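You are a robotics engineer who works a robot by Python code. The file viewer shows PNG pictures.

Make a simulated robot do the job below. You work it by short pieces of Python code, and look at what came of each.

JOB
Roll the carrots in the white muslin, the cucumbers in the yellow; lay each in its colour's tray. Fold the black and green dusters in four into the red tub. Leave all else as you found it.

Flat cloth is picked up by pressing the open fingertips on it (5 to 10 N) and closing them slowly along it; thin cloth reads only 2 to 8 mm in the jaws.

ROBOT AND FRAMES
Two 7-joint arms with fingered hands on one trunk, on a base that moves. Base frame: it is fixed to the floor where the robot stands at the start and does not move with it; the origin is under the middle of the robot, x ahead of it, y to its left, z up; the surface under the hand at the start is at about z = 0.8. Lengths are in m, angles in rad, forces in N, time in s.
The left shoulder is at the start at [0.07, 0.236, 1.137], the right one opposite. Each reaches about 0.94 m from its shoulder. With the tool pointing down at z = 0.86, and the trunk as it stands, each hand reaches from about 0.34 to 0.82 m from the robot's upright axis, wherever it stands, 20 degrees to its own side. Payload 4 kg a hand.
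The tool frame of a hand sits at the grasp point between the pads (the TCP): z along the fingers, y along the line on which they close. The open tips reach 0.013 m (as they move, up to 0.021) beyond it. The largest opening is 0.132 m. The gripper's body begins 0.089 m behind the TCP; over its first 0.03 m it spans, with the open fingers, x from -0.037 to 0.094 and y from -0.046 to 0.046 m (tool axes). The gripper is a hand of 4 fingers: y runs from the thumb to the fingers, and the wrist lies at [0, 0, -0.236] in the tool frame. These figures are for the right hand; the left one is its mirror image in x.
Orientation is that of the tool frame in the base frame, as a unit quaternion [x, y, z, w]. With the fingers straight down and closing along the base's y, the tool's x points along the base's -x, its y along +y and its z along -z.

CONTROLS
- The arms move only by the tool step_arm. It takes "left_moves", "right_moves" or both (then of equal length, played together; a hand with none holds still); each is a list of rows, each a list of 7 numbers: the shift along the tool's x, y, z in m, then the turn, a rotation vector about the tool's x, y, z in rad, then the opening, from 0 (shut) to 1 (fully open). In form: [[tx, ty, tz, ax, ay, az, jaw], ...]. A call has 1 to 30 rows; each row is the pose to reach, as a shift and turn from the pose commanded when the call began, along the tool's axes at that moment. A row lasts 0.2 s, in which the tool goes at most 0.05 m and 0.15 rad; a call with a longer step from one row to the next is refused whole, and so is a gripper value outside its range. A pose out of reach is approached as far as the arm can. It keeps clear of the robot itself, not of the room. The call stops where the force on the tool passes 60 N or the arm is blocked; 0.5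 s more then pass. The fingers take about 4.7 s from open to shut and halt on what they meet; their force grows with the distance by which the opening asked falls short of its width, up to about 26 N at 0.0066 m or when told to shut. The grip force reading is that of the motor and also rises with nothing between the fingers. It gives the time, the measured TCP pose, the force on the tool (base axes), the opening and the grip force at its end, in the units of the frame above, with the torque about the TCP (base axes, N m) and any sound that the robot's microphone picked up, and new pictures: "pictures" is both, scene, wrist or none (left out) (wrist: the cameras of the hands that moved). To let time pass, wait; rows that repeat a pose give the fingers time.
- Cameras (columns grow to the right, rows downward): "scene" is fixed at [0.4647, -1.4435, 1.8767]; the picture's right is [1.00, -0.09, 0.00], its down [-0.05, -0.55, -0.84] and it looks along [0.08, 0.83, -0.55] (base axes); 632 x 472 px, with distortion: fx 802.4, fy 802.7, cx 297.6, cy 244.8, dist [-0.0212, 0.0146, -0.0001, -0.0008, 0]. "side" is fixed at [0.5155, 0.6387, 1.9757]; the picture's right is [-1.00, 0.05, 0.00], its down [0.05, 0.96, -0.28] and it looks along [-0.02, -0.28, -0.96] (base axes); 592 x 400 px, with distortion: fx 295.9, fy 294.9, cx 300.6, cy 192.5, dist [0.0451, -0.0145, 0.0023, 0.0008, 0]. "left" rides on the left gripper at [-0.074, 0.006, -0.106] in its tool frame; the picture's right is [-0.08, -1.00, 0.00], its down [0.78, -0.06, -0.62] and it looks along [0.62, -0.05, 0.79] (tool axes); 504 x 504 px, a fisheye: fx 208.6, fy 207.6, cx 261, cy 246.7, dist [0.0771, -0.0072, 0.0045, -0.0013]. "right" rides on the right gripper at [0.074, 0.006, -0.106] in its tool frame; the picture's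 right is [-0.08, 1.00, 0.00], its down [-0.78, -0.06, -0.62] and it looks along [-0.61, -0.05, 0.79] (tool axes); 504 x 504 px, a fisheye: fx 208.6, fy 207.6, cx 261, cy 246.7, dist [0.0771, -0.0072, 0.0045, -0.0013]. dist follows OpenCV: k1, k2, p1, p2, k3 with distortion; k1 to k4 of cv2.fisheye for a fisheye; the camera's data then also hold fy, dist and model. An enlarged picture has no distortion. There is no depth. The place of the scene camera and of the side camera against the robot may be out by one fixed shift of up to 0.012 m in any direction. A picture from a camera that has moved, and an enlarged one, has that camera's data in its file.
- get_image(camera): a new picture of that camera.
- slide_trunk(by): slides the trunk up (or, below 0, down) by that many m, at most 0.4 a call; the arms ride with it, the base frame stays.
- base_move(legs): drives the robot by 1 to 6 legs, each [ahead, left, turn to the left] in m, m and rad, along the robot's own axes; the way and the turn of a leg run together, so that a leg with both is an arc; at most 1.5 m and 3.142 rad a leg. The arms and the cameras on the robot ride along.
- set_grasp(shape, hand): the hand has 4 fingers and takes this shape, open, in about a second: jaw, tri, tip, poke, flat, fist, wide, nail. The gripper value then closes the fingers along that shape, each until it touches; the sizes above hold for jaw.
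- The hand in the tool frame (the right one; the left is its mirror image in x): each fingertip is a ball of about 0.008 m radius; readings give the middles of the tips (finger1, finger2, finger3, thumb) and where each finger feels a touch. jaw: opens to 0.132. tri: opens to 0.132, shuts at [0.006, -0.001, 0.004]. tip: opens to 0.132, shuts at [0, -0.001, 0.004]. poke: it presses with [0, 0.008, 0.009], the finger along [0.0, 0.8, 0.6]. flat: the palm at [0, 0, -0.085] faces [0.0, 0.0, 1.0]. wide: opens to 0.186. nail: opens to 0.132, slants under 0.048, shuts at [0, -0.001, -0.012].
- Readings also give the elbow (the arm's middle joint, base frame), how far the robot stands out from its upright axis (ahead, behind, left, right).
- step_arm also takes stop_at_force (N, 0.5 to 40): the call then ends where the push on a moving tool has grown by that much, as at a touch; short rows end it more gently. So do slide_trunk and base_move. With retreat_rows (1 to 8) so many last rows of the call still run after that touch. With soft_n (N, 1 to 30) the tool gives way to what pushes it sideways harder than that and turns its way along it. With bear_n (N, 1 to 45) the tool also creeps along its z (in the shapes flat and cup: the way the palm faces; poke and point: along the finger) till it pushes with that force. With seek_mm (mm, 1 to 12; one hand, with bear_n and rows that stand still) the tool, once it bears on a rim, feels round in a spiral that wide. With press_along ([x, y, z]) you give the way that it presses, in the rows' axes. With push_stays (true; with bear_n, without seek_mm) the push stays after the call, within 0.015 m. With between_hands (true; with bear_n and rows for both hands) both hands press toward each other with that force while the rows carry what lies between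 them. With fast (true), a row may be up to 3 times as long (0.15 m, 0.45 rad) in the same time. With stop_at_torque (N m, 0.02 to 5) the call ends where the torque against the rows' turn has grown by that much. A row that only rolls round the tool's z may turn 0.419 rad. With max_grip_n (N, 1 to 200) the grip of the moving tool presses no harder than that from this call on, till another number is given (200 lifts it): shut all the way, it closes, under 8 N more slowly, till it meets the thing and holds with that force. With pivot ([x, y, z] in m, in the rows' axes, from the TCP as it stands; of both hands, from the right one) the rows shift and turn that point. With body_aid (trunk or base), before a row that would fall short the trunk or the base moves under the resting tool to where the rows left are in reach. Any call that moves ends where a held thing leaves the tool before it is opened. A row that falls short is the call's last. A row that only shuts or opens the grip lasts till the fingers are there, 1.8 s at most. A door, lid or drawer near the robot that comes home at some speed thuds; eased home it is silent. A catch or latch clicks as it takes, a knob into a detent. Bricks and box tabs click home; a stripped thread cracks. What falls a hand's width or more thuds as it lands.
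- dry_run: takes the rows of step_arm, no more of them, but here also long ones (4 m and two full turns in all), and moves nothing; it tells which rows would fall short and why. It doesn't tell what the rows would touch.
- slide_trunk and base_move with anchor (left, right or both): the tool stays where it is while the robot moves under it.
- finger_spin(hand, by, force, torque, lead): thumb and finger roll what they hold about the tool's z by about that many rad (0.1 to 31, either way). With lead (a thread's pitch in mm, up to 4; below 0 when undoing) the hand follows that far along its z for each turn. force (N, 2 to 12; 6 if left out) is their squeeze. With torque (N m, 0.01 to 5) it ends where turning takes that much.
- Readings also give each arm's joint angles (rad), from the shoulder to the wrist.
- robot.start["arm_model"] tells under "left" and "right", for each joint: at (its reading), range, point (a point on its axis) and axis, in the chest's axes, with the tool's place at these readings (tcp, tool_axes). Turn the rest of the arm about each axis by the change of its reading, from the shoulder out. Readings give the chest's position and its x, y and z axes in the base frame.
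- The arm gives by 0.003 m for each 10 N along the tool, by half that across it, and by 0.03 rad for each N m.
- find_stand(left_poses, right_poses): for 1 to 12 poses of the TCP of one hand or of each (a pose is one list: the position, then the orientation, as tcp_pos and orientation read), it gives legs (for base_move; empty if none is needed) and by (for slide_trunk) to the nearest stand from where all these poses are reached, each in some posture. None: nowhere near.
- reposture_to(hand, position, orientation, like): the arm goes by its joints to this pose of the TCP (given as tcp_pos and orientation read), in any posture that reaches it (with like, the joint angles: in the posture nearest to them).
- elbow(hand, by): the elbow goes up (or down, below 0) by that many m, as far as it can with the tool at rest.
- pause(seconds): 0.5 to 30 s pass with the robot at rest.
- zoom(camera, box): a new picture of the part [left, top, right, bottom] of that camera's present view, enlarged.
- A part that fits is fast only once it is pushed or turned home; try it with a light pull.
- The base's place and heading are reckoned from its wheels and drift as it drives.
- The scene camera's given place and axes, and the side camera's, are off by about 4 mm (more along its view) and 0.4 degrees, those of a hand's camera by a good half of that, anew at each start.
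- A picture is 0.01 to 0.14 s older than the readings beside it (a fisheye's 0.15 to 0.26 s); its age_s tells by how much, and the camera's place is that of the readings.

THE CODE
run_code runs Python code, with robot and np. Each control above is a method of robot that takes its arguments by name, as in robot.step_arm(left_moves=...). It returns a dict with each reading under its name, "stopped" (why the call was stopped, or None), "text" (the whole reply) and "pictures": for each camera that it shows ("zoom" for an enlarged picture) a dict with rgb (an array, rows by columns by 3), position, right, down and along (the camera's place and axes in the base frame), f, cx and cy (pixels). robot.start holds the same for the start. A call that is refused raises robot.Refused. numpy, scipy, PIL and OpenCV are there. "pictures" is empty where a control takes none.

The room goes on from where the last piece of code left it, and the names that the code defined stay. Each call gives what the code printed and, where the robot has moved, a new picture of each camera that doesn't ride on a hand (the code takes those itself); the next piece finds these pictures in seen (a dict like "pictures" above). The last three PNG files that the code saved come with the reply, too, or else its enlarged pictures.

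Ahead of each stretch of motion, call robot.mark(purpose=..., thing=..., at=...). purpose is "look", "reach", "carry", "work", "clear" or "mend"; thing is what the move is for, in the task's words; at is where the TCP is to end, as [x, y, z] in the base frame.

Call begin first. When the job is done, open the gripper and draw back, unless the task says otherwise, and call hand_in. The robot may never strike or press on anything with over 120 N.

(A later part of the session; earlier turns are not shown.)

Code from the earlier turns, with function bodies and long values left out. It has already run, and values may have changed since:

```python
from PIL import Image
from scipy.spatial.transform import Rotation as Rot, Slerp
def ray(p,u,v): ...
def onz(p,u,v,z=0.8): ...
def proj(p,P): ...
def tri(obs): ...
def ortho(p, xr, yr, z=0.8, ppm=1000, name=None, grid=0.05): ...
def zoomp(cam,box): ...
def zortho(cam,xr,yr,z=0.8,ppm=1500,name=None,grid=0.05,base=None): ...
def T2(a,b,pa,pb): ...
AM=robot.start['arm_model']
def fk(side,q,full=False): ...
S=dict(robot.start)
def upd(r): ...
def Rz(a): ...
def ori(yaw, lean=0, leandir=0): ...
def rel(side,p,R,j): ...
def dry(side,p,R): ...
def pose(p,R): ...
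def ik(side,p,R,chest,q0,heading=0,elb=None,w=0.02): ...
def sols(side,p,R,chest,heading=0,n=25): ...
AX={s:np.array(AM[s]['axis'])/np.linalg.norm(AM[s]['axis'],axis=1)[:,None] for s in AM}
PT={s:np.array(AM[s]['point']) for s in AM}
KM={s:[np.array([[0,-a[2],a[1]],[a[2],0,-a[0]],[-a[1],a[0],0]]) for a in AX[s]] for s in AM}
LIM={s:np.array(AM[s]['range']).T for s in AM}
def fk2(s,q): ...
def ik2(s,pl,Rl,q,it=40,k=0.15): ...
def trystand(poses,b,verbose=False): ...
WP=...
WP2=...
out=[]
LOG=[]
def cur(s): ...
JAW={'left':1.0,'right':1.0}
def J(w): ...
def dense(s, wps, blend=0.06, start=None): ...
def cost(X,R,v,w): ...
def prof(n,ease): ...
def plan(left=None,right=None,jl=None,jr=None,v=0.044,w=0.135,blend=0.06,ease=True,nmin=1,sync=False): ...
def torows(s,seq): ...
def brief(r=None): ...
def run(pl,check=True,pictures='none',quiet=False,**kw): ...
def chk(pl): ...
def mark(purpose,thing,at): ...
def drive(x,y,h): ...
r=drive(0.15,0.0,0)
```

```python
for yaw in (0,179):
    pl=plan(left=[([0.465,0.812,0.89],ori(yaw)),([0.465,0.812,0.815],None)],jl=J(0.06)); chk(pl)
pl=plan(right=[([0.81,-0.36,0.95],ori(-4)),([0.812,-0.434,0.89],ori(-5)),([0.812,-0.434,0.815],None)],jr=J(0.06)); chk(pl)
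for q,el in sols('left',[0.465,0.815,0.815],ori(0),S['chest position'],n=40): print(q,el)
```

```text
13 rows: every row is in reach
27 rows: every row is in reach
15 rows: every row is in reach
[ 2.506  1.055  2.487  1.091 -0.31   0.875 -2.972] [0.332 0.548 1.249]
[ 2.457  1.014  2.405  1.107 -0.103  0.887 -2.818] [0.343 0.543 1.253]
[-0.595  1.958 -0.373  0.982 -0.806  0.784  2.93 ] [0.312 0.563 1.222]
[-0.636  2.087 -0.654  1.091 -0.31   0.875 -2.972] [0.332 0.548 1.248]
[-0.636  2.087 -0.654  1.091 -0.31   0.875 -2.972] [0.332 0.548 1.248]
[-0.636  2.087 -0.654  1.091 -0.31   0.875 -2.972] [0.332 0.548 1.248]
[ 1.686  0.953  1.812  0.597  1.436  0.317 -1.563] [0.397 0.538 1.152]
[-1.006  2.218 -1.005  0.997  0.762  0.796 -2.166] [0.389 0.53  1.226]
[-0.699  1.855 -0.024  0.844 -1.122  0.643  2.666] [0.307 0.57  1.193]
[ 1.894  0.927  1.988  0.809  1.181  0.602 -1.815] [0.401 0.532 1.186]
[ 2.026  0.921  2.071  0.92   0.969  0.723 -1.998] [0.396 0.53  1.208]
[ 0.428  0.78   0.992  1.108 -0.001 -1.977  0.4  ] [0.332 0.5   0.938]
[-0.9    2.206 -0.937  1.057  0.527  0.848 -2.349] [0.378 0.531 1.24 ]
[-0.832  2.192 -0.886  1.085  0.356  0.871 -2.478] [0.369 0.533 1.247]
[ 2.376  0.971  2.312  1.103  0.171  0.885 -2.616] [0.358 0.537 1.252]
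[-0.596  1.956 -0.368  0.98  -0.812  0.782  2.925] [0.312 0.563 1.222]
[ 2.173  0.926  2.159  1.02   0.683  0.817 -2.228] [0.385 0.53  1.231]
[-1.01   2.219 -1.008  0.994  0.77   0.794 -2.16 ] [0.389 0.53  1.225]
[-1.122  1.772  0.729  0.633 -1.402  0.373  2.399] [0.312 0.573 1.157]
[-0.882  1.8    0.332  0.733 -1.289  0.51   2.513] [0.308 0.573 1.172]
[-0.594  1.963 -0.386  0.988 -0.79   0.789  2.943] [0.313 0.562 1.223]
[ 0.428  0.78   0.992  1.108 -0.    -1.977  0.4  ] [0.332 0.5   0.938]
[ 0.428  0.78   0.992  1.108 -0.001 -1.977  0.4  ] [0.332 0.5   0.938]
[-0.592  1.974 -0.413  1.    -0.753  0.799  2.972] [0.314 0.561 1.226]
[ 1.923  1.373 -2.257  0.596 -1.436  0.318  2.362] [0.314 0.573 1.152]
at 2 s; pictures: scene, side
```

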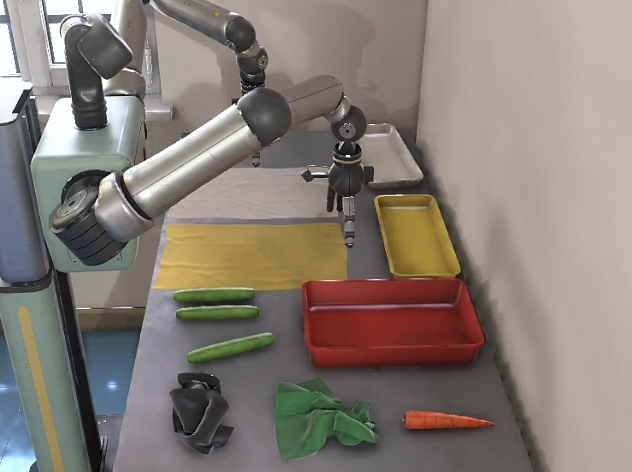

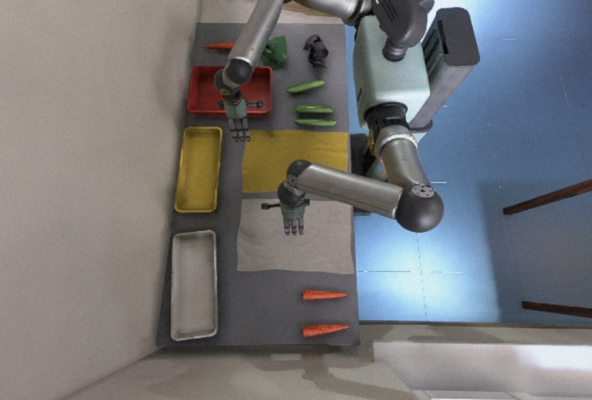

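```python
mark('reach','carrots',[0.46,0.81,0.885])
pl=plan(left=[([0.465,0.76,0.93],ori(2)),([0.46,0.81,0.885],None)],right=[([0.81,-0.38,0.95],ori(-4.5)),([0.812,-0.434,0.885],None)],jl=J(0.055),jr=J(0.055))
r=run(pl,pictures='wrist')
print(S['left_fingertips'],S['right_fingertips'],S['left_orientation'],S['right_orientation'])
PW=r['pictures']
Image.fromarray(np.hstack([PW['left']['rgb'],PW['right']['rgb']])).save('hands.png')
a=ortho(PW['left'],(0.32,0.56),(0.66,0.92),z=0.813,ppm=2500,grid=0.02)
b=ortho(PW['right'],(0.72,0.96),(-0.54,-0.30),z=0.813,ppm=2500,grid=0.02)
Image.fromarray(np.hstack([a,b])).save('h_o.png')
```

```text
t 6.0 stopped None base [0.1514, 0.0021, -0.001] chest z 1.1372
  left [0.459, 0.8094, 0.8868] F [0.0, -0.1, -0.2] open 0.0544 grip 0.0 elb [0.322, 0.5268, 1.3022] q [-0.442, 2.222, -0.84, 1.192, -0.283, 0.946, -2.915]
  right [0.8121, -0.4345, 0.8864] F [-0.2, 0.2, -0.1] open 0.0546 grip 0.0 elb [0.515, -0.3932, 1.2369] q [1.976, 0.531, -2.478, 0.897, -1.222, 0.696, 0.408]
[[-0.0229, 0.0353, 0.0052], [0.0002, 0.0346, 0.0048], [0.0228, 0.0348, 0.0049], [0.0, -0.0373, 0.0041]] [[0.0227, 0.0342, 0.0052], [-0.0002, 0.0353, 0.0054], [-0.0233, 0.0358, 0.0046], [0.0, -0.0364, 0.004]] [-0.017, 1.0, 0.001, -0.001] [0.039, 0.999, 0.001, 0.001]
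at 6 s; pictures: scene, side, hands.png, h_o.png
```

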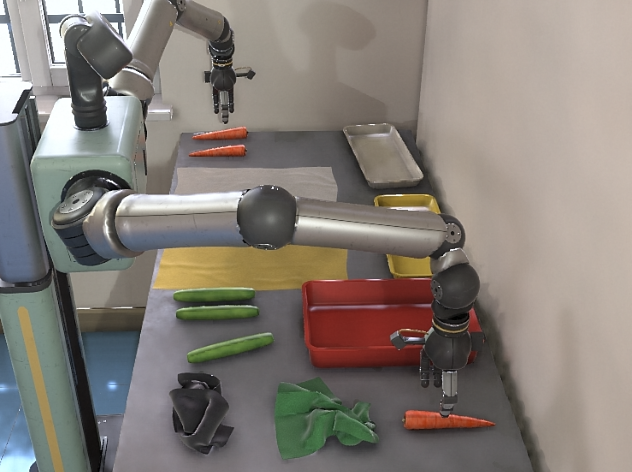

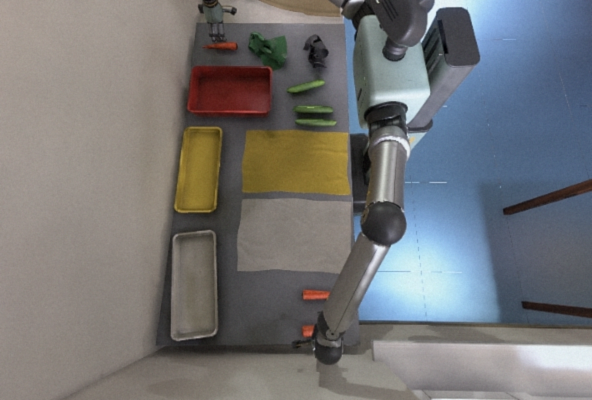

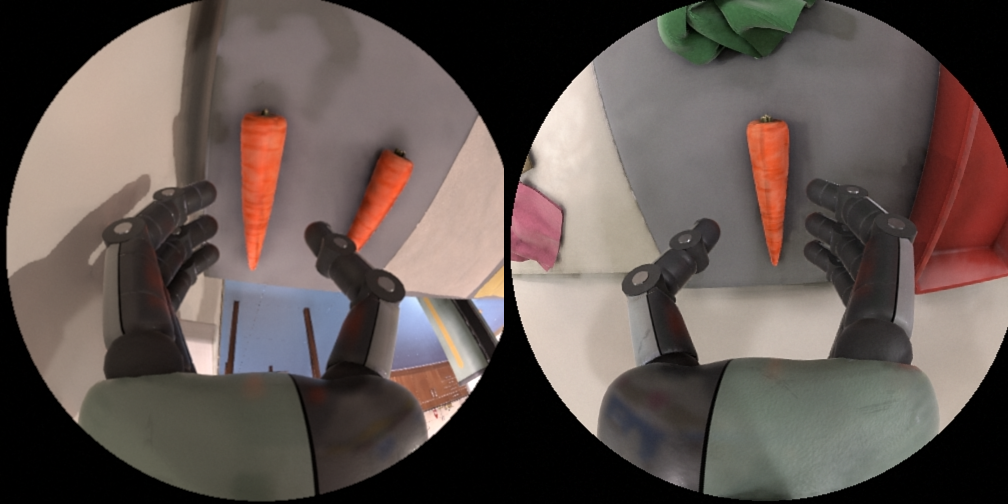

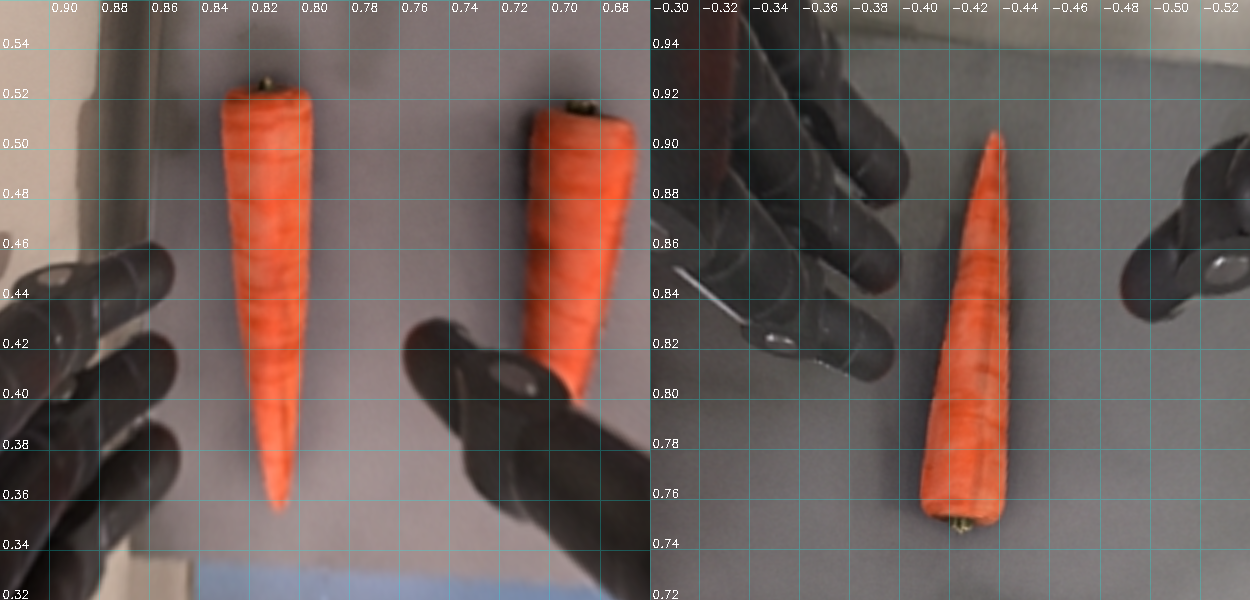

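```python
mark('reach','carrots',[0.463,0.811,0.816])
pl=plan(left=[([0.463,0.811,0.816],ori(1.5))],right=[([0.81,-0.4295,0.816],ori(-4.8))],jl=J(0.045),jr=J(0.045),v=0.025)
r=run(pl)
def hold(s,j,n=1):
    p,R=cur(s); return [(p,R,j)]*n
r=run({'left':hold('left',0.0,1),'right':hold('right',0.0,1)},max_grip_n=10,pictures='wrist',check=False)
print(r['text'])
Image.fromarray(np.hstack([r['pictures']['left']['rgb'],r['pictures']['right']['rgb']])).save('hands.png')
```

```text
t 7.0 stopped None base [0.1514, 0.0022, -0.001] chest z 1.1369
  left [0.4627, 0.8107, 0.816] F [0.0, 0.6, 0.9] open 0.0429 grip 0.1 elb [0.343, 0.5391, 1.2609] q [-0.653, 2.154, -0.799, 1.152, -0.037, 0.871, -2.747]
  right [0.8106, -0.4291, 0.8179] F [0.6, -0.2, 3.7] open 0.0423 grip 0.1 elb [0.5209, -0.402, 1.1939] q [1.829, 0.567, -2.349, 0.888, -1.185, 0.565, 0.433]
t 8.6 stopped None base [0.1514, 0.0021, -0.001] chest z 1.1367
  left [0.463, 0.8108, 0.8161] F [0.0, 0.0, 1.4] open 0.0253 grip 10.0 elb [0.343, 0.5391, 1.2609] q [-0.651, 2.154, -0.798, 1.152, -0.038, 0.873, -2.749]
  right [0.8102, -0.4294, 0.8179] F [-0.1, -0.6, 3.8] open 0.0236 grip 10.2 elb [0.5209, -0.402, 1.1939] q [1.831, 0.567, -2.349, 0.892, -1.187, 0.562, 0.435]
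time: 8.6
left_tcp_pos: [0.463, 0.8108, 0.8161]
left_orientation: [-0.013, 1.0, -0.001, 0.001]
left_ft_force: [0.0, 0.0, 1.4]
left_mean force: [-0.12, 0.04, 1.92]
left_ft_torque: [0.01, -0.05, 0.01]
left_opening: 0.0253
left_gripper_force: 10.0
left_shape: jaw
left_fingertips: [[-0.0229, 0.019, 0.0054], [0.0002, 0.0197, 0.0049], [0.0228, 0.0175, 0.0051], [0.0004, -0.0218, 0.0025]]
left_touch: [[-0.023, 0.0147, 0.005], [0.0, 0.0137, 0.0043], [0.0226, 0.0116, 0.0052], [-0.0002, -0.0156, 0.0033]]
left_joint angles: [-0.651, 2.154, -0.798, 1.152, -0.038, 0.873, -2.749]
left_elbow: [0.343, 0.5391, 1.2609]
right_tcp_pos: [0.8102, -0.4294, 0.8179]
right_orientation: [0.044, 0.999, -0.001, -0.001]
right_ft_force: [-0.1, -0.6, 3.8]
right_mean force: [0.25, -0.27, 4.89]
right_ft_torque: [0.05, -0.01, 0.0]
right_opening: 0.0236
right_gripper_force: 10.2
right_shape: jaw
right_fingertips: [[0.0233, 0.0202, 0.0052], [0.0003, 0.0189, 0.0052], [-0.0232, 0.0178, 0.0053], [-0.0004, -0.0207, 0.0026]]
right_touch: [[0.022, 0.0153, 0.0066], [0.0004, 0.0147, 0.0074], [-0.0224, 0.0128, 0.0063], [0.0008, -0.015, 0.0051]]
right_joint angles: [1.831, 0.567, -2.349, 0.892, -1.187, 0.562, 0.435]
right_elbow: [0.5209, -0.402, 1.1939]
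left joints allow a turn about the tool's z of: [1.047, -6.283]
right joints allow a turn about the tool's z of: [2.793, -3.491]
trunk travel left (down, up): [-0.616, 0.324]
robot x, y, heading: [0.1514, 0.0021, -0.001]
stands out: [0.71, 0.29, 0.87, 0.49]
chest position: [0.1542, 0.003, 1.1367]
chest axes: [[1.0, -0.0008, -0.0029], [0.0008, 1.0, -0.0012], [0.0029, 0.0012, 1.0]]
at 9 s; pictures: scene, side, hands.png
```

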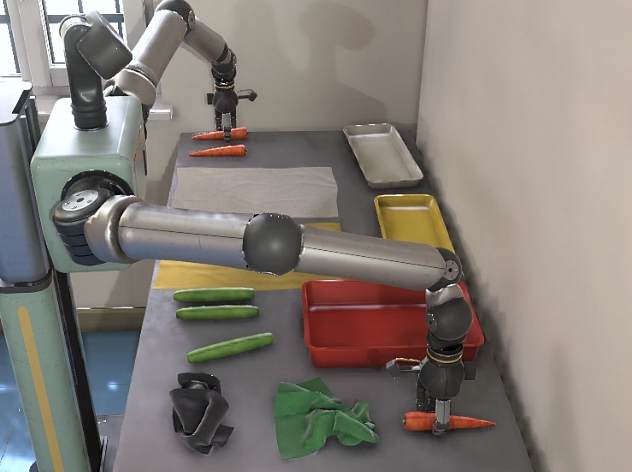

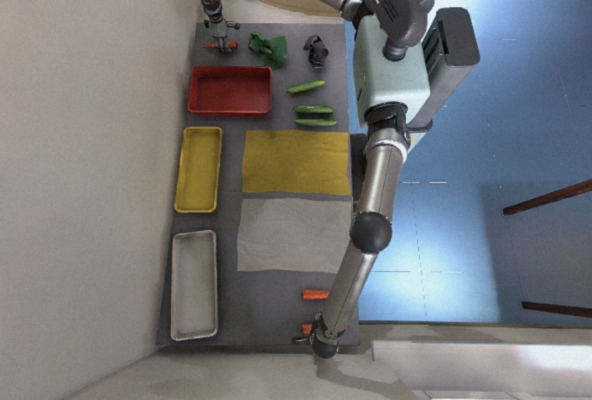

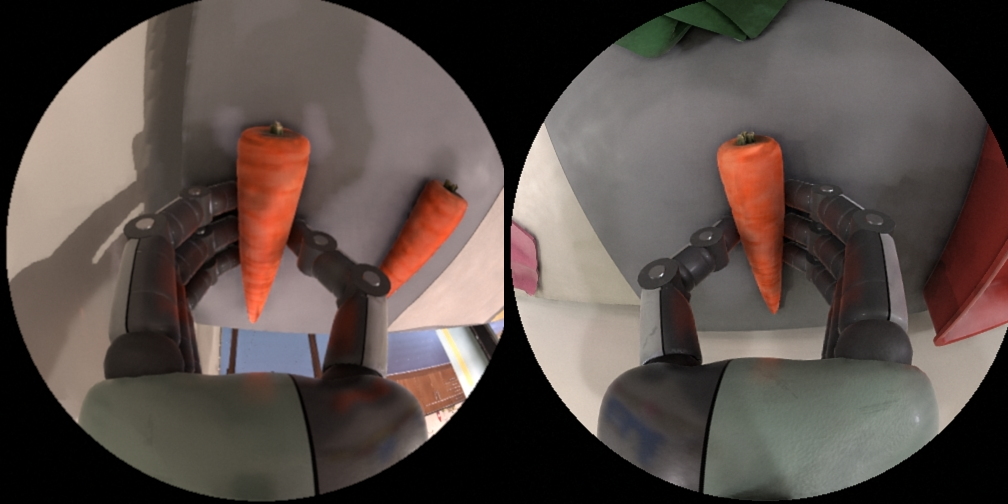

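```python
mark('carry','carrots',[0.639,0.484,0.82])
pl=plan(left=[([0.465,0.803,0.89],ori(3)),([0.636,0.49,0.89],ori(85.7)),([0.639,0.484,0.82],None)],
        right=[([0.805,-0.43,0.95],ori(-2)),([0.62,-0.12,0.97],ori(72))],blend=0.05)
chk(pl)
r=run(pl,pictures='wrist')
Image.fromarray(np.hstack([r['pictures']['left']['rgb'],r['pictures']['right']['rgb']])).save('hands.png')
```

```text
16 rows: every row is in reach
t 13.1 stopped None base [0.1514, 0.0021, -0.001] chest z 1.137
  left [0.6404, 0.484, 0.8196] F [0.0, 0.0, -0.8] open 0.025 grip 9.7 elb [0.3969, 0.4889, 1.3029] q [-0.684, 2.321, 0.089, 1.751, -0.75, 0.428, -0.963]
  right [0.6175, -0.1218, 0.9671] F [-0.1, -0.1, -1.0] open 0.0232 grip 9.6 elb [0.47, -0.373, 1.3379] q [2.292, 0.492, -2.025, 2.007, -1.225, 0.525, 0.204]
at 13 s; pictures: scene, side, hands.png
```

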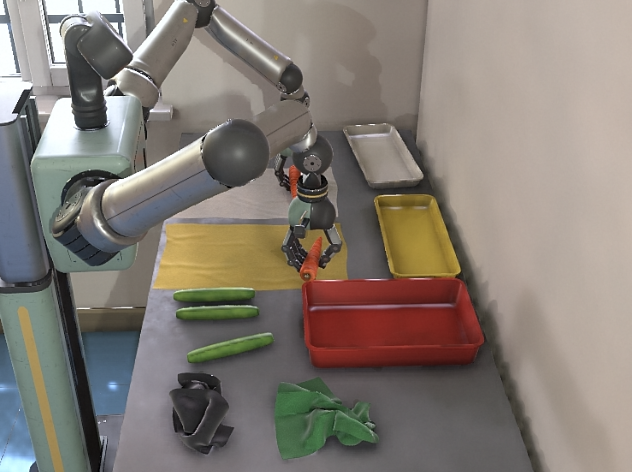

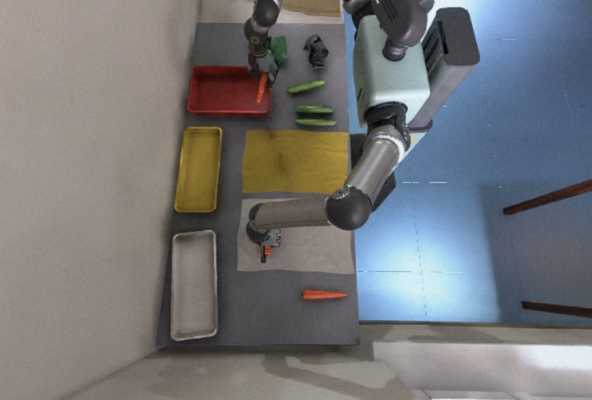

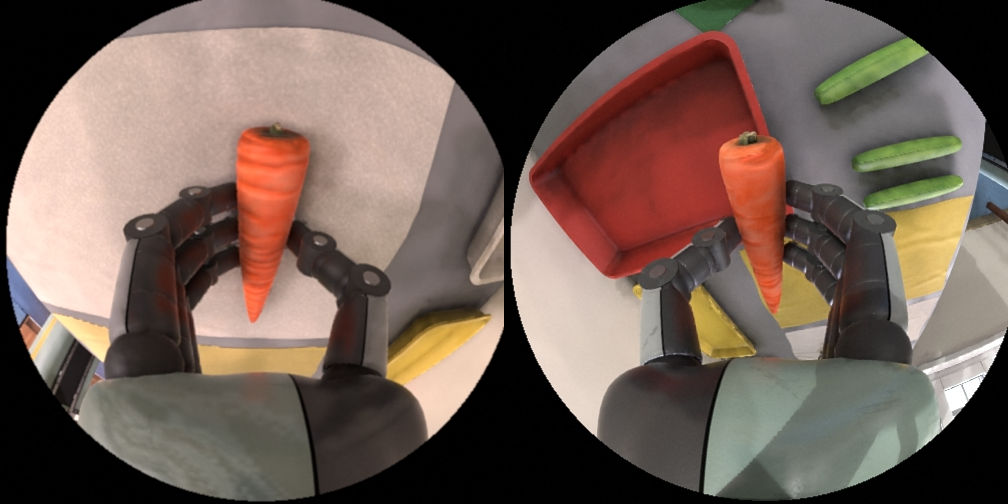

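```python
p,R=cur('left')
mark('clear','carrots',[0.63,0.50,0.88])
pl={'left':[(p-[0,0,0.002],R,J(0.03)),(p-[0,0,0.002],R,J(0.044))]}
r=run(pl,quiet=True,check=False)
mark('reach','carrots',[0.452,0.694,0.875])
pl=plan(left=[([0.64,0.484,0.885],None),([0.47,0.68,0.895],ori(-3.5)),([0.452,0.694,0.875],None)],jl=J(0.05),blend=0.03)
r=run(pl,pictures='wrist')
a=ortho(r['pictures']['left'],(0.32,0.56),(0.58,0.82),z=0.813,ppm=2500,grid=0.02,name='h_o.png')
def tool_pt(s,pic,u,v,xplane):
    o,d=ray(pic,u,v); p,R=cur(s); o=R.inv().apply(o-p); d=R.inv().apply(d); return o+d*(xplane-o[0])/d[0]
Image.fromarray(r['pictures']['left']['rgb']).resize((1008,1008),Image.BICUBIC).save('hands.png')
```

```text
t 18.1 stopped None base [0.1514, 0.0022, -0.001] chest z 1.1371
  left [0.4516, 0.6943, 0.8746] F [0.1, -0.1, -0.2] open 0.0493 grip 0.0 elb [0.2852, 0.4971, 1.3609] q [-0.192, 2.367, -0.864, 1.7, -0.389, 0.658, -2.939]
  right [0.6175, -0.1218, 0.9672] F [0.1, -0.1, -1.0] open 0.0232 grip 9.9 elb [0.47, -0.374, 1.338] q [2.29, 0.492, -2.026, 2.004, -1.223, 0.524, 0.201]
at 18 s; pictures: scene, side, h_o.png, hands.png
```

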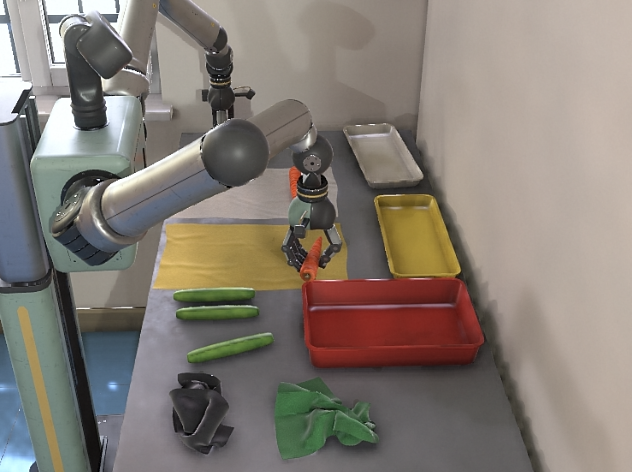

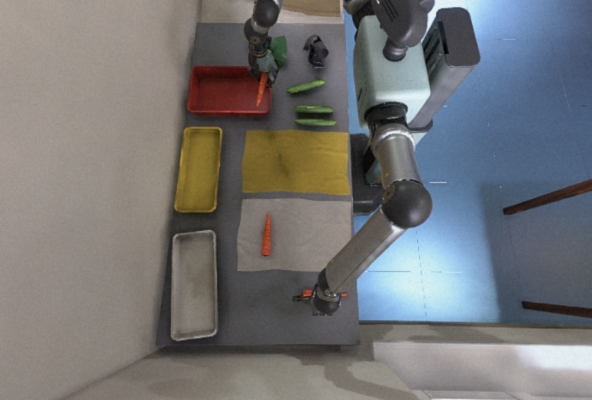

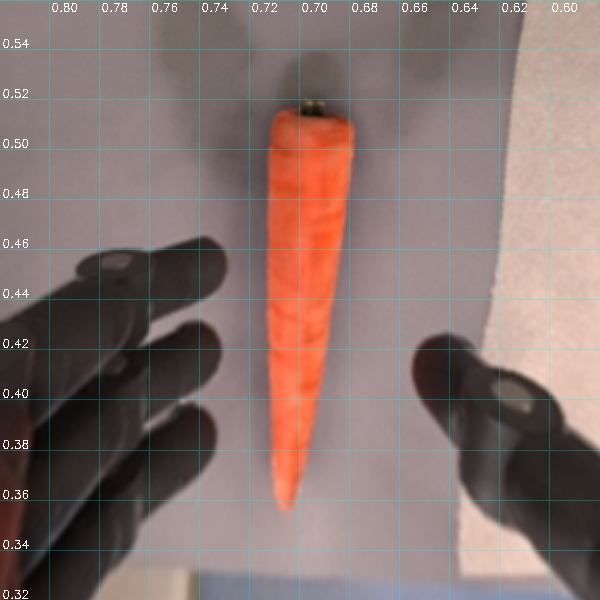

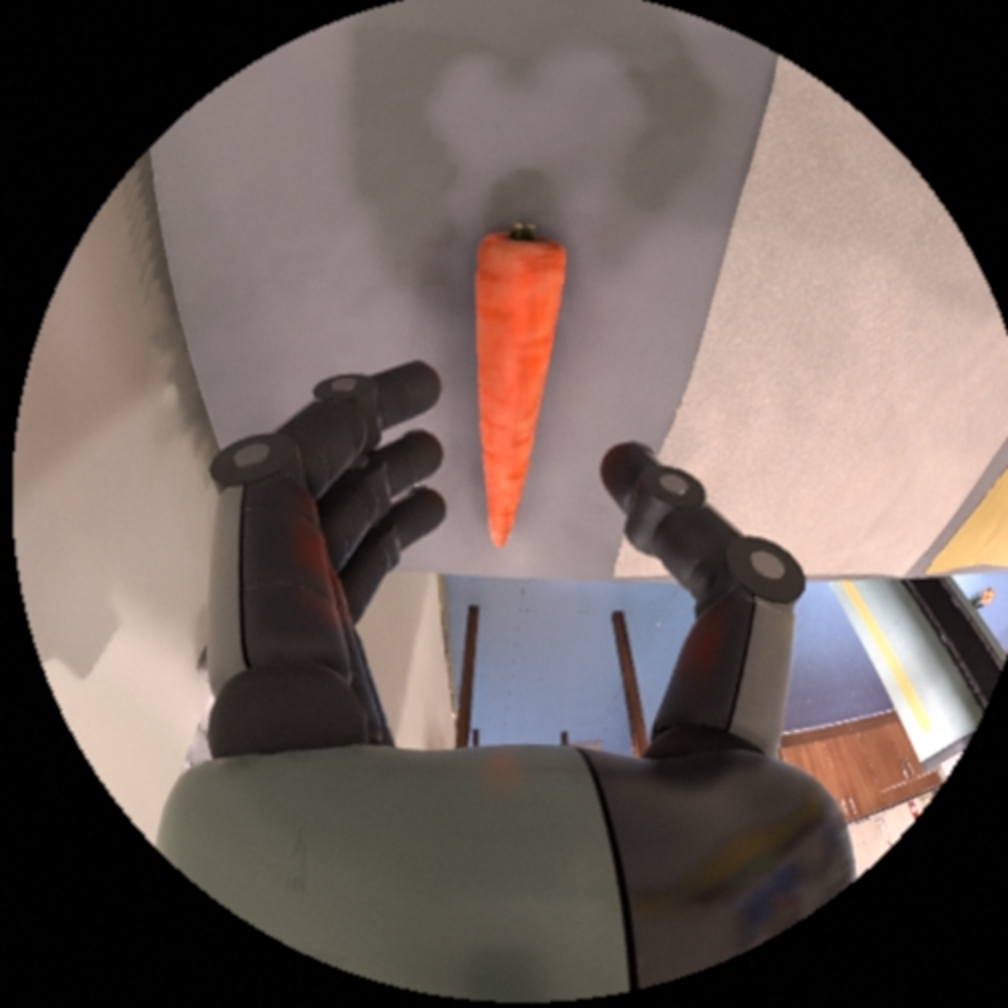

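```python
pic=r['pictures']['left']
for n,uv,xp in [('f dip',(345,385),-0.032),('f pip',(252,455),-0.033),('t ip',(674,485),-0.010),('t mp',(766,565),-0.011)]:
    print(n,tool_pt('left',pic,uv[0]/2,uv[1]/2,xp))
mark('reach','carrots',[0.453,0.698,0.817])
r=run(plan(left=[([0.453,0.698,0.817],ori(-4))],jl=J(0.044),v=0.025),quiet=True)
r=run({'left':hold('left',0.0,1)},max_grip_n=10,check=False)
if 0.018<S['left_opening']<0.032:
    mark('carry','carrots',[0.53,0.492,0.818])
    r=run(plan(left=[([0.455,0.69,0.88],ori(0)),([0.527,0.497,0.88],ori(85.7)),([0.53,0.492,0.818],None)],blend=0.04),pictures='wrist')
    Image.fromarray(r['pictures']['left']['rgb']).resize((1008,1008),Image.BICUBIC).save('hands.png')
```

```text
f dip [-0.032  0.045 -0.014]
f pip [-0.033  0.052 -0.047]
t ip [-0.01  -0.042 -0.017]
t mp [-0.011 -0.056 -0.047]
t 21.0 stopped None base [0.1514, 0.0022, -0.001] chest z 1.1371
  left [0.4527, 0.6982, 0.8168] F [0.0, 0.1, 0.0] open 0.0237 grip 9.9 elb [0.2971, 0.521, 1.3252] q [-0.278, 2.253, -0.826, 1.663, -0.361, 0.56, -2.944]
  right [0.6174, -0.1217, 0.9672] F [0.0, -0.2, -0.8] open 0.0229 grip 10.0 elb [0.47, -0.374, 1.338] q [2.29, 0.492, -2.026, 2.004, -1.223, 0.524, 0.202]
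t 24.7 stopped None base [0.1514, 0.0022, -0.001] chest z 1.1371
  left [0.53, 0.4915, 0.8176] F [0.1, 0.2, -0.6] open 0.0234 grip 10.0 elb [0.3071, 0.5239, 1.3158] q [-0.297, 2.192, -0.251, 2.073, -0.782, 0.26, -1.019]
  right [0.6175, -0.1218, 0.9674] F [-0.2, -0.2, -0.7] open 0.0229 grip 10.5 elb [0.47, -0.3731, 1.338] q [2.292, 0.492, -2.025, 2.005, -1.225, 0.525, 0.202]
at 25 s; pictures: scene, side, hands.png
```

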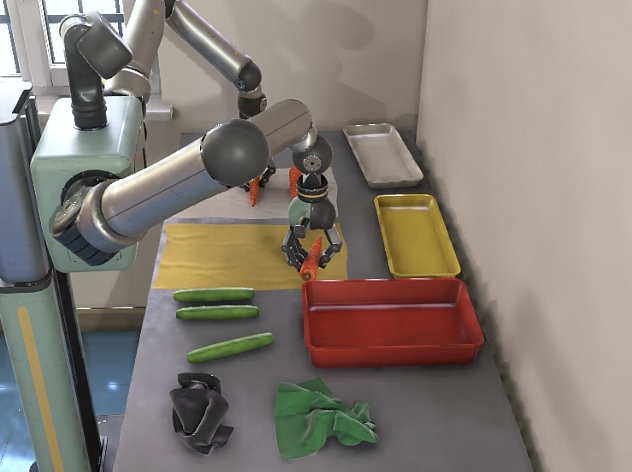

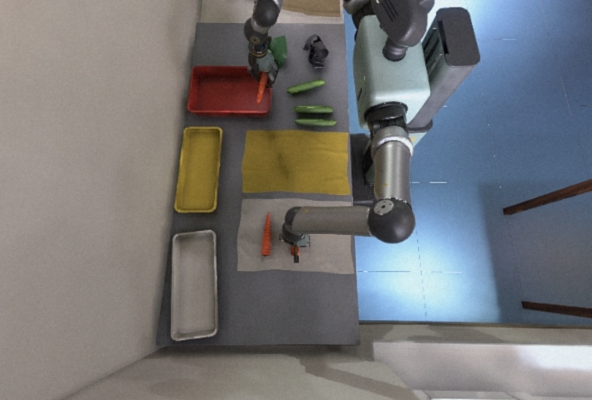

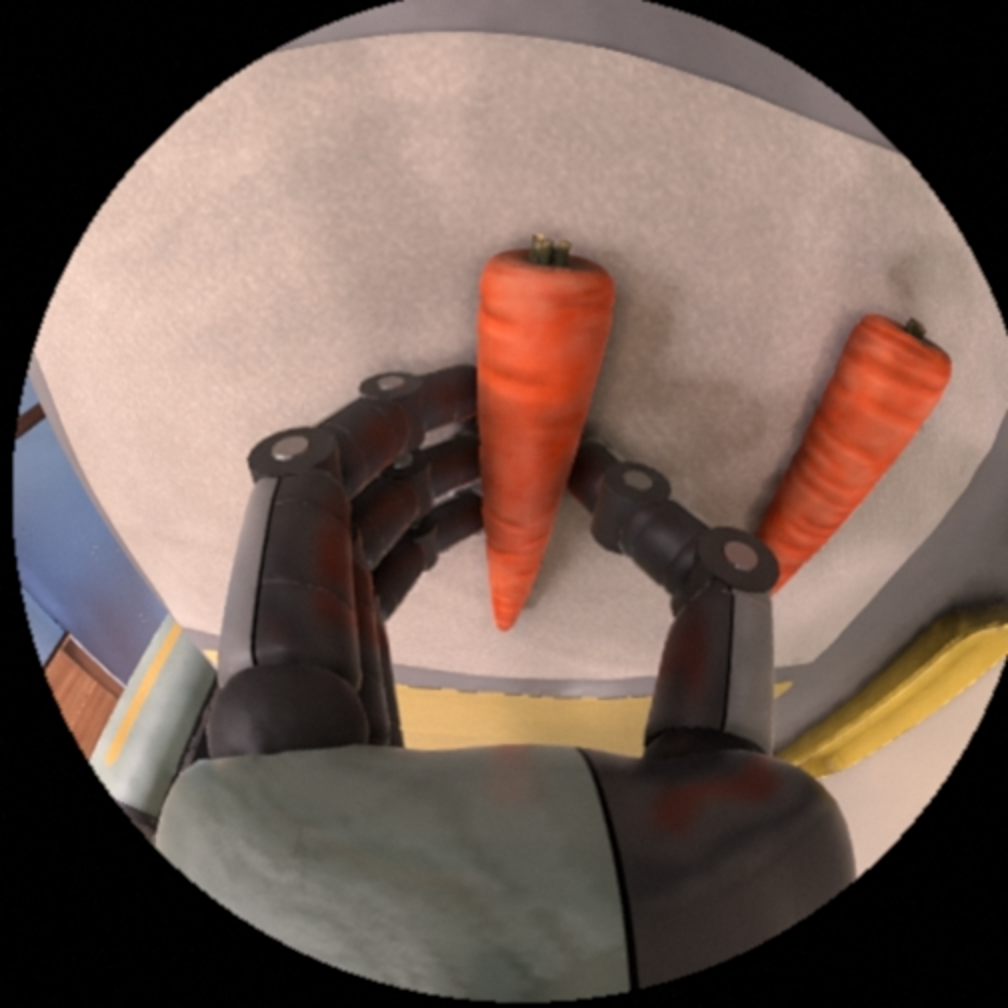

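```python
p,R=cur('left')
mark('clear','carrots',[0.57,0.46,0.90])
r=run({'left':[(p-[0,0,0.001],R,J(0.03)),(p-[0,0,0.001],R,J(0.042))]},quiet=True,check=False)
def follow(s,poses,b,q=None,verbose=False,k=0.03):
    ch=np.array([b[0]+0.003,b[1]+0.002,b[2]]);Rh=Rz(b[3]);q=np.array(S[s+'_joint angles'] if q is None else q);lo,hi=LIM[s]
    pp,Rp,_,_=fk2(s,q);Rp=Rot.from_matrix(Rp);worst=9;ely=-9
    for p,R in poses:
        pl=Rh.inv().apply(np.array(p)-ch);Rl=Rh.inv()*R;sl=Slerp([0,1],Rot.concatenate([Rp,Rl]))
        for f in np.linspace(0,1,5)[1:]:
            q,e,el=ik2(s,pp+(pl-pp)*f,sl(f).as_matrix(),q,it=10,k=k)
        pp,Rp=pl,Rl;m=np.minimum(q-lo,hi-q).min();el=Rh.apply(el)+ch
        worst=min(worst,m if e<0.003 else -e);ely=max(ely,el[1])
        if verbose:print(s,np.round(p,3),q,round(e,4),el)
    return worst,ely
R86=ori(85.7)
LP=[([0.72,0.54,0.817],R86),([0.52,0.555,0.86],R86),([0.335,0.568,0.817],R86),([0.5,0.555,0.99],R86),([0.69,0.54,0.83],R86)]
RP=[([0.585,0.44,0.82],R86),([0.708,0.38,0.817],R86),([0.508,0.395,0.86],R86),([0.323,0.408,0.817],R86),([0.49,0.395,0.99],R86),([0.68,0.38,0.83],R86)]
out=[]
for bx in(0.06,0.10,0.14):
  for by in(0.2,0.24,0.28):
    for bz in(1.22,1.28,1.34):
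      for h in (10,17,24):
        b=(bx,by,bz,h);l=follow('left',LP,b);rr=follow('right',RP,b);out.append((b,l[0],rr[0],l[1]))
for o in sorted(out,key=lambda o:-min(o[1],o[2]))[:25]:print(o[0],np.round(o[1:],3))
```

```text
(0.14, 0.2, 1.22, 10) [-0.194 -0.032  0.778]
(0.14, 0.24, 1.22, 10) [-0.219  0.015  0.785]
(0.14, 0.28, 1.22, 10) [-0.249  0.074  0.785]
(0.1, 0.2, 1.22, 10) [-0.258 -0.007  0.754]
(0.14, 0.2, 1.28, 10) [-0.268 -0.018  0.732]
(0.1, 0.24, 1.22, 10) [-0.28   0.083  0.763]
(0.14, 0.24, 1.28, 10) [-0.289  0.032  0.743]
(0.14, 0.2, 1.22, 17) [-0.296  0.028  0.751]
(0.1, 0.28, 1.22, 10) [-0.306  0.15   0.775]
(0.14, 0.28, 1.28, 10) [-0.316  0.09   0.772]
(0.14, 0.24, 1.22, 17) [-0.319  0.084  0.77 ]
(0.1, 0.2, 1.28, 10) [-0.324 -0.036  0.719]
(0.06, 0.2, 1.22, 10) [-0.325 -0.056  0.736]
(0.06, 0.24, 1.22, 10) [-0.343  0.032  0.753]
(0.1, 0.24, 1.28, 10) [-0.343  0.094  0.734]
(0.14, 0.28, 1.22, 17) [-0.346  0.135  0.781]
(0.14, 0.2, 1.34, 10) [-0.351 -0.028  0.709]
(0.14, 0.2, 1.28, 17) [-0.359  0.041  0.729]
(0.1, 0.2, 1.22, 17) [-0.359  0.097  0.739]
(0.06, 0.28, 1.22, 10) [-0.366  0.223  0.769]
(0.1, 0.28, 1.28, 10) [-0.367  0.161  0.761]
(0.14, 0.24, 1.34, 10) [-0.369  0.068  0.737]
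(0.1, 0.24, 1.22, 17) [-0.379  0.162  0.761]
(0.14, 0.24, 1.28, 17) [-0.379  0.097  0.745]
(0.06, 0.2, 1.28, 10) [-0.385 -0.096  0.708]
at 27 s; pictures: scene, side
```

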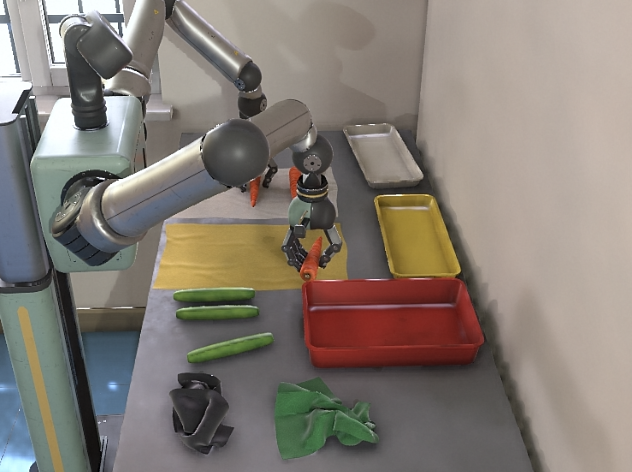

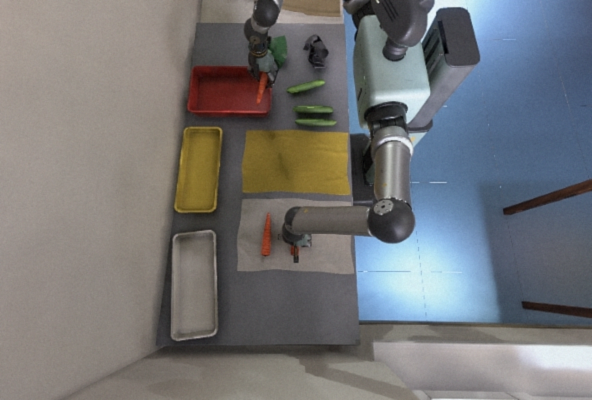

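```python
QF=[2.08,1.0,-2.2,1.74,-1.2,0.2,-1.1]
out=[]
for bx in(0.06,0.10,0.14):
  for by in(0.2,0.24,0.28):
    for bz in(1.22,1.28,1.34):
      for h in (10,17,24):
        b=(bx,by,bz,h);l=follow('left',LP,b,QF);rr=follow('right',RP,b);out.append((b,l[0],rr[0],l[1]))
for o in sorted(out,key=lambda o:-min(o[1],o[2]))[:25]:print(o[0],np.round(o[1:],3))
```

```text
(0.1, 0.28, 1.28, 17) [0.196 0.238 0.823]
(0.1, 0.28, 1.34, 10) [0.231 0.194 0.822]
(0.14, 0.28, 1.34, 17) [0.252 0.193 0.827]
(0.14, 0.28, 1.28, 24) [0.17  0.216 0.824]
(0.1, 0.24, 1.28, 17) [0.221 0.17  0.806]
(0.14, 0.24, 1.28, 24) [0.198 0.166 0.807]
(0.14, 0.24, 1.34, 17) [0.233 0.13  0.808]
(0.14, 0.28, 1.34, 10) [0.203 0.13  0.832]
(0.1, 0.28, 1.28, 10) [0.124 0.161 0.828]
(0.14, 0.2, 1.28, 24) [0.234 0.114 0.78 ]
(0.06, 0.28, 1.28, 10) [0.151 0.113 0.822]
(0.14, 0.24, 1.34, 24) [0.106 0.201 0.801]
(0.14, 0.2, 1.22, 24) [0.117 0.105 0.782]
(0.1, 0.2, 1.28, 17) [0.184 0.104 0.781]
(0.14, 0.28, 1.28, 17) [0.1   0.15  0.831]
(0.14, 0.24, 1.28, 17) [0.127 0.097 0.814]
(0.1, 0.2, 1.22, 17) [0.141 0.097 0.783]
(0.06, 0.28, 1.22, 10) [0.094 0.223 0.822]
(0.1, 0.24, 1.28, 10) [0.151 0.094 0.811]
(0.1, 0.24, 1.22, 17) [0.093 0.162 0.808]
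(0.14, 0.28, 1.34, 24) [0.074 0.248 0.822]
(0.14, 0.2, 1.34, 17) [0.215 0.07  0.78 ]
(0.14, 0.24, 1.34, 10) [0.197 0.068 0.812]
(0.14, 0.24, 1.22, 24) [0.067 0.154 0.808]
(0.1, 0.28, 1.22, 17) [0.063 0.226 0.823]
at 27 s; pictures: none, as the robot has not moved
```

```python
mark('clear','carrots',[0.53,0.49,0.967])
r=upd(robot.slide_trunk(by=0.15)); brief()
ch=np.array(S['chest position']); q0=np.array(S['left_joint angles'])
for tgt in ([0.76,0.20,0.96],[0.72,0.22,0.96]):
    q1,e,el=ik2('left',np.array(tgt)-ch,ori(68.7).as_matrix(),QF); print(tgt,q1,e,el+ch)
    for f in np.linspace(0,1,7):
        t,Rm,pts,_=fk2('left',q0+(q1-q0)*f); print('   ',t+ch,Rm[:,2],pts[3]+ch)
```

```text
t 28.9 stopped None base [0.1514, 0.0021, -0.001] chest z 1.2872
  left [0.5314, 0.4922, 0.966] F [-0.1, 0.1, 0.0] open 0.0418 grip 0.1 elb [0.3101, 0.5219, 1.467] q [-0.307, 2.201, -0.255, 2.072, -0.764, 0.262, -1.016]
  right [0.6181, -0.1211, 1.1162] F [-0.1, 0.2, -1.1] open 0.0229 grip 9.9 elb [0.4691, -0.3719, 1.4888] q [2.297, 0.487, -2.035, 2.005, -1.215, 0.527, 0.206]
[0.76, 0.2, 0.96] [ 1.844  0.444 -2.12   1.406 -1.186  0.315 -0.989] 4.989301623142558e-06 [0.539 0.362 1.361]
    [0.529 0.491 0.97 ] [ 0.004  0.001 -1.   ] [0.31  0.522 1.469]
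    [0.516 0.509 0.93 ] [ 0.09  -0.176 -0.98 ] [0.243 0.57  1.389]
    [0.534 0.446 0.87 ] [ 0.112 -0.388 -0.915] [0.243 0.585 1.289]
    [0.579 0.336 0.837] [ 0.042 -0.541 -0.84 ] [0.309 0.566 1.215]
    [0.628 0.235 0.843] [-0.082 -0.541 -0.837] [0.409 0.518 1.203]
    [0.682 0.185 0.878] [-0.134 -0.349 -0.927] [0.498 0.447 1.258]
    [0.76 0.2  0.96] [-0.  0. -1.] [0.539 0.362 1.361]
[0.72, 0.22, 0.96] [ 1.878  0.569 -2.117  1.608 -1.186  0.248 -0.927] 4.989301481871665e-06 [0.519 0.401 1.367]
    [0.529 0.491 0.97 ] [ 0.004  0.001 -1.   ] [0.31  0.522 1.469]
    [0.512 0.504 0.936] [ 0.086 -0.164 -0.983] [0.242 0.568 1.396]
    [0.527 0.441 0.883] [ 0.111 -0.366 -0.924] [0.237 0.585 1.302]
    [0.568 0.337 0.856] [ 0.052 -0.513 -0.857] [0.296 0.573 1.232]
    [0.61  0.242 0.863] [-0.06  -0.518 -0.853] [0.389 0.534 1.217]
    [0.655 0.198 0.893] [-0.112 -0.339 -0.934] [0.475 0.475 1.268]
    [0.72 0.22 0.96] [-0.  0. -1.] [0.519 0.401 1.367]
at 29 s; pictures: scene, side
```

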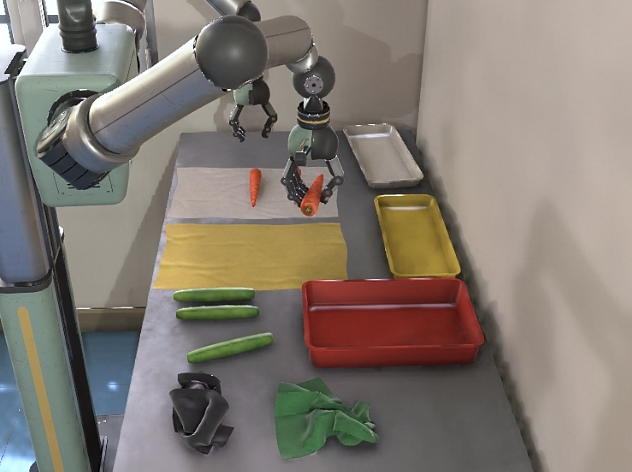

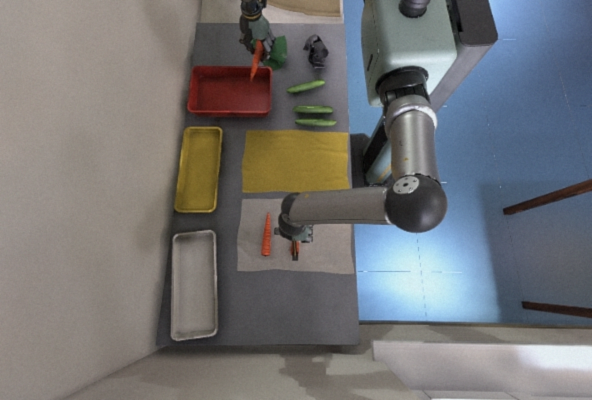

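```python
tgt=[0.74,0.21,1.01]
q1,e,el=ik2('left',np.array(tgt)-ch,ori(68.7).as_matrix(),[2.0,0.5,-2.2,1.5,-1.0,0.4,-0.9]); print(q1)
mark('reach','white muslin',tgt)
try:
    r=upd(robot.reposture_to(hand='left',position=tgt,orientation=list(map(float,ori(68.7).as_quat())),like=list(map(float,q1)))); brief(); print(r['text'][:300])
except robot.Refused as ex: print('refused',ex)
```

```text
[ 1.985  0.498 -2.157  1.538 -1.203  0.377 -0.94 ]
t 35.0 stopped None base [0.1514, 0.0021, -0.001] chest z 1.2869
  left [0.74, 0.2096, 1.0103] F [0.0, 0.1, 0.0] open 0.042 grip 0.1 elb [0.5158, 0.3809, 1.406] q [2.009, 0.501, -2.171, 1.562, -1.19, 0.382, -0.922]
  right [0.6181, -0.1226, 1.1174] F [-0.2, -0.1, -0.9] open 0.0229 grip 10.1 elb [0.468, -0.3731, 1.49] q [2.302, 0.489, -2.032, 2.009, -1.216, 0.529, 0.209]
time: 35.0
left_tcp_pos: [0.74, 0.2096, 1.0103]
left_orientation: [-0.565, 0.825, -0.001, -0.001]
left_ft_force: [0.0, 0.1, 0.0]
left_ft_torque: [-0.01, 0.0, 0.0]
left_opening: 0.042
left_gripper_force: 0.1
left_shape: jaw
left_fingertips: [[-0.023, 0.0293, 0.0043], [-0.0004, 0.0292, 0.0056], [0.022
at 35 s; pictures: scene, side
```

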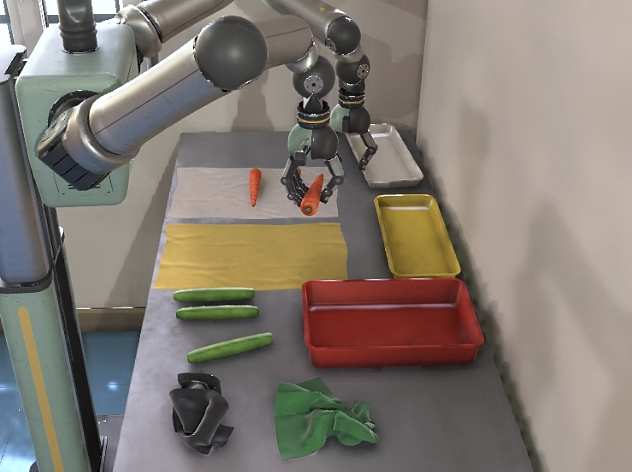

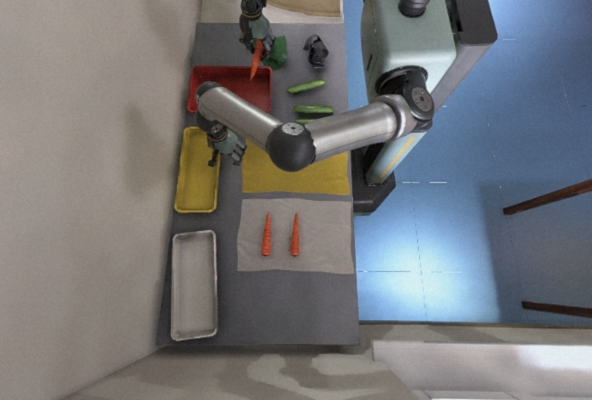

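```python
zortho('side',(0.28,0.80),(0.28,0.68),ppm=1500,name='s_o.png',z=0.803)
mark('carry','carrots',[0.582,0.257,1.117])
r=drive(0.10,0.24,17)
PL=robot.get_image(camera='left')['pictures']['left']; PR=robot.get_image(camera='right')['pictures']['right']
a=ortho(PL,(0.28,0.80),(0.28,0.68),z=0.803,ppm=1500); b=ortho(PR,(0.28,0.80),(0.28,0.68),z=0.803,ppm=1500)
Image.fromarray(np.hstack([a,b])).save('h_o.png')
```

```text
t 37.3 stopped None base [0.099, 0.2445, 0.303] chest z 1.2869
  left [0.5944, 0.6212, 1.0095] F [-0.1, -0.1, -0.3] open 0.042 grip 0.1 elb [0.329, 0.715, 1.405] q [2.009, 0.503, -2.173, 1.562, -1.19, 0.382, -0.922]
  right [0.5788, 0.2675, 1.1178] F [0.2, 0.0, -1.1] open 0.0229 grip 10.3 elb [0.512, -0.017, 1.4898] q [2.302, 0.487, -2.032, 2.007, -1.218, 0.532, 0.206]
at 37 s; pictures: scene, side, s_o.png, h_o.png
```

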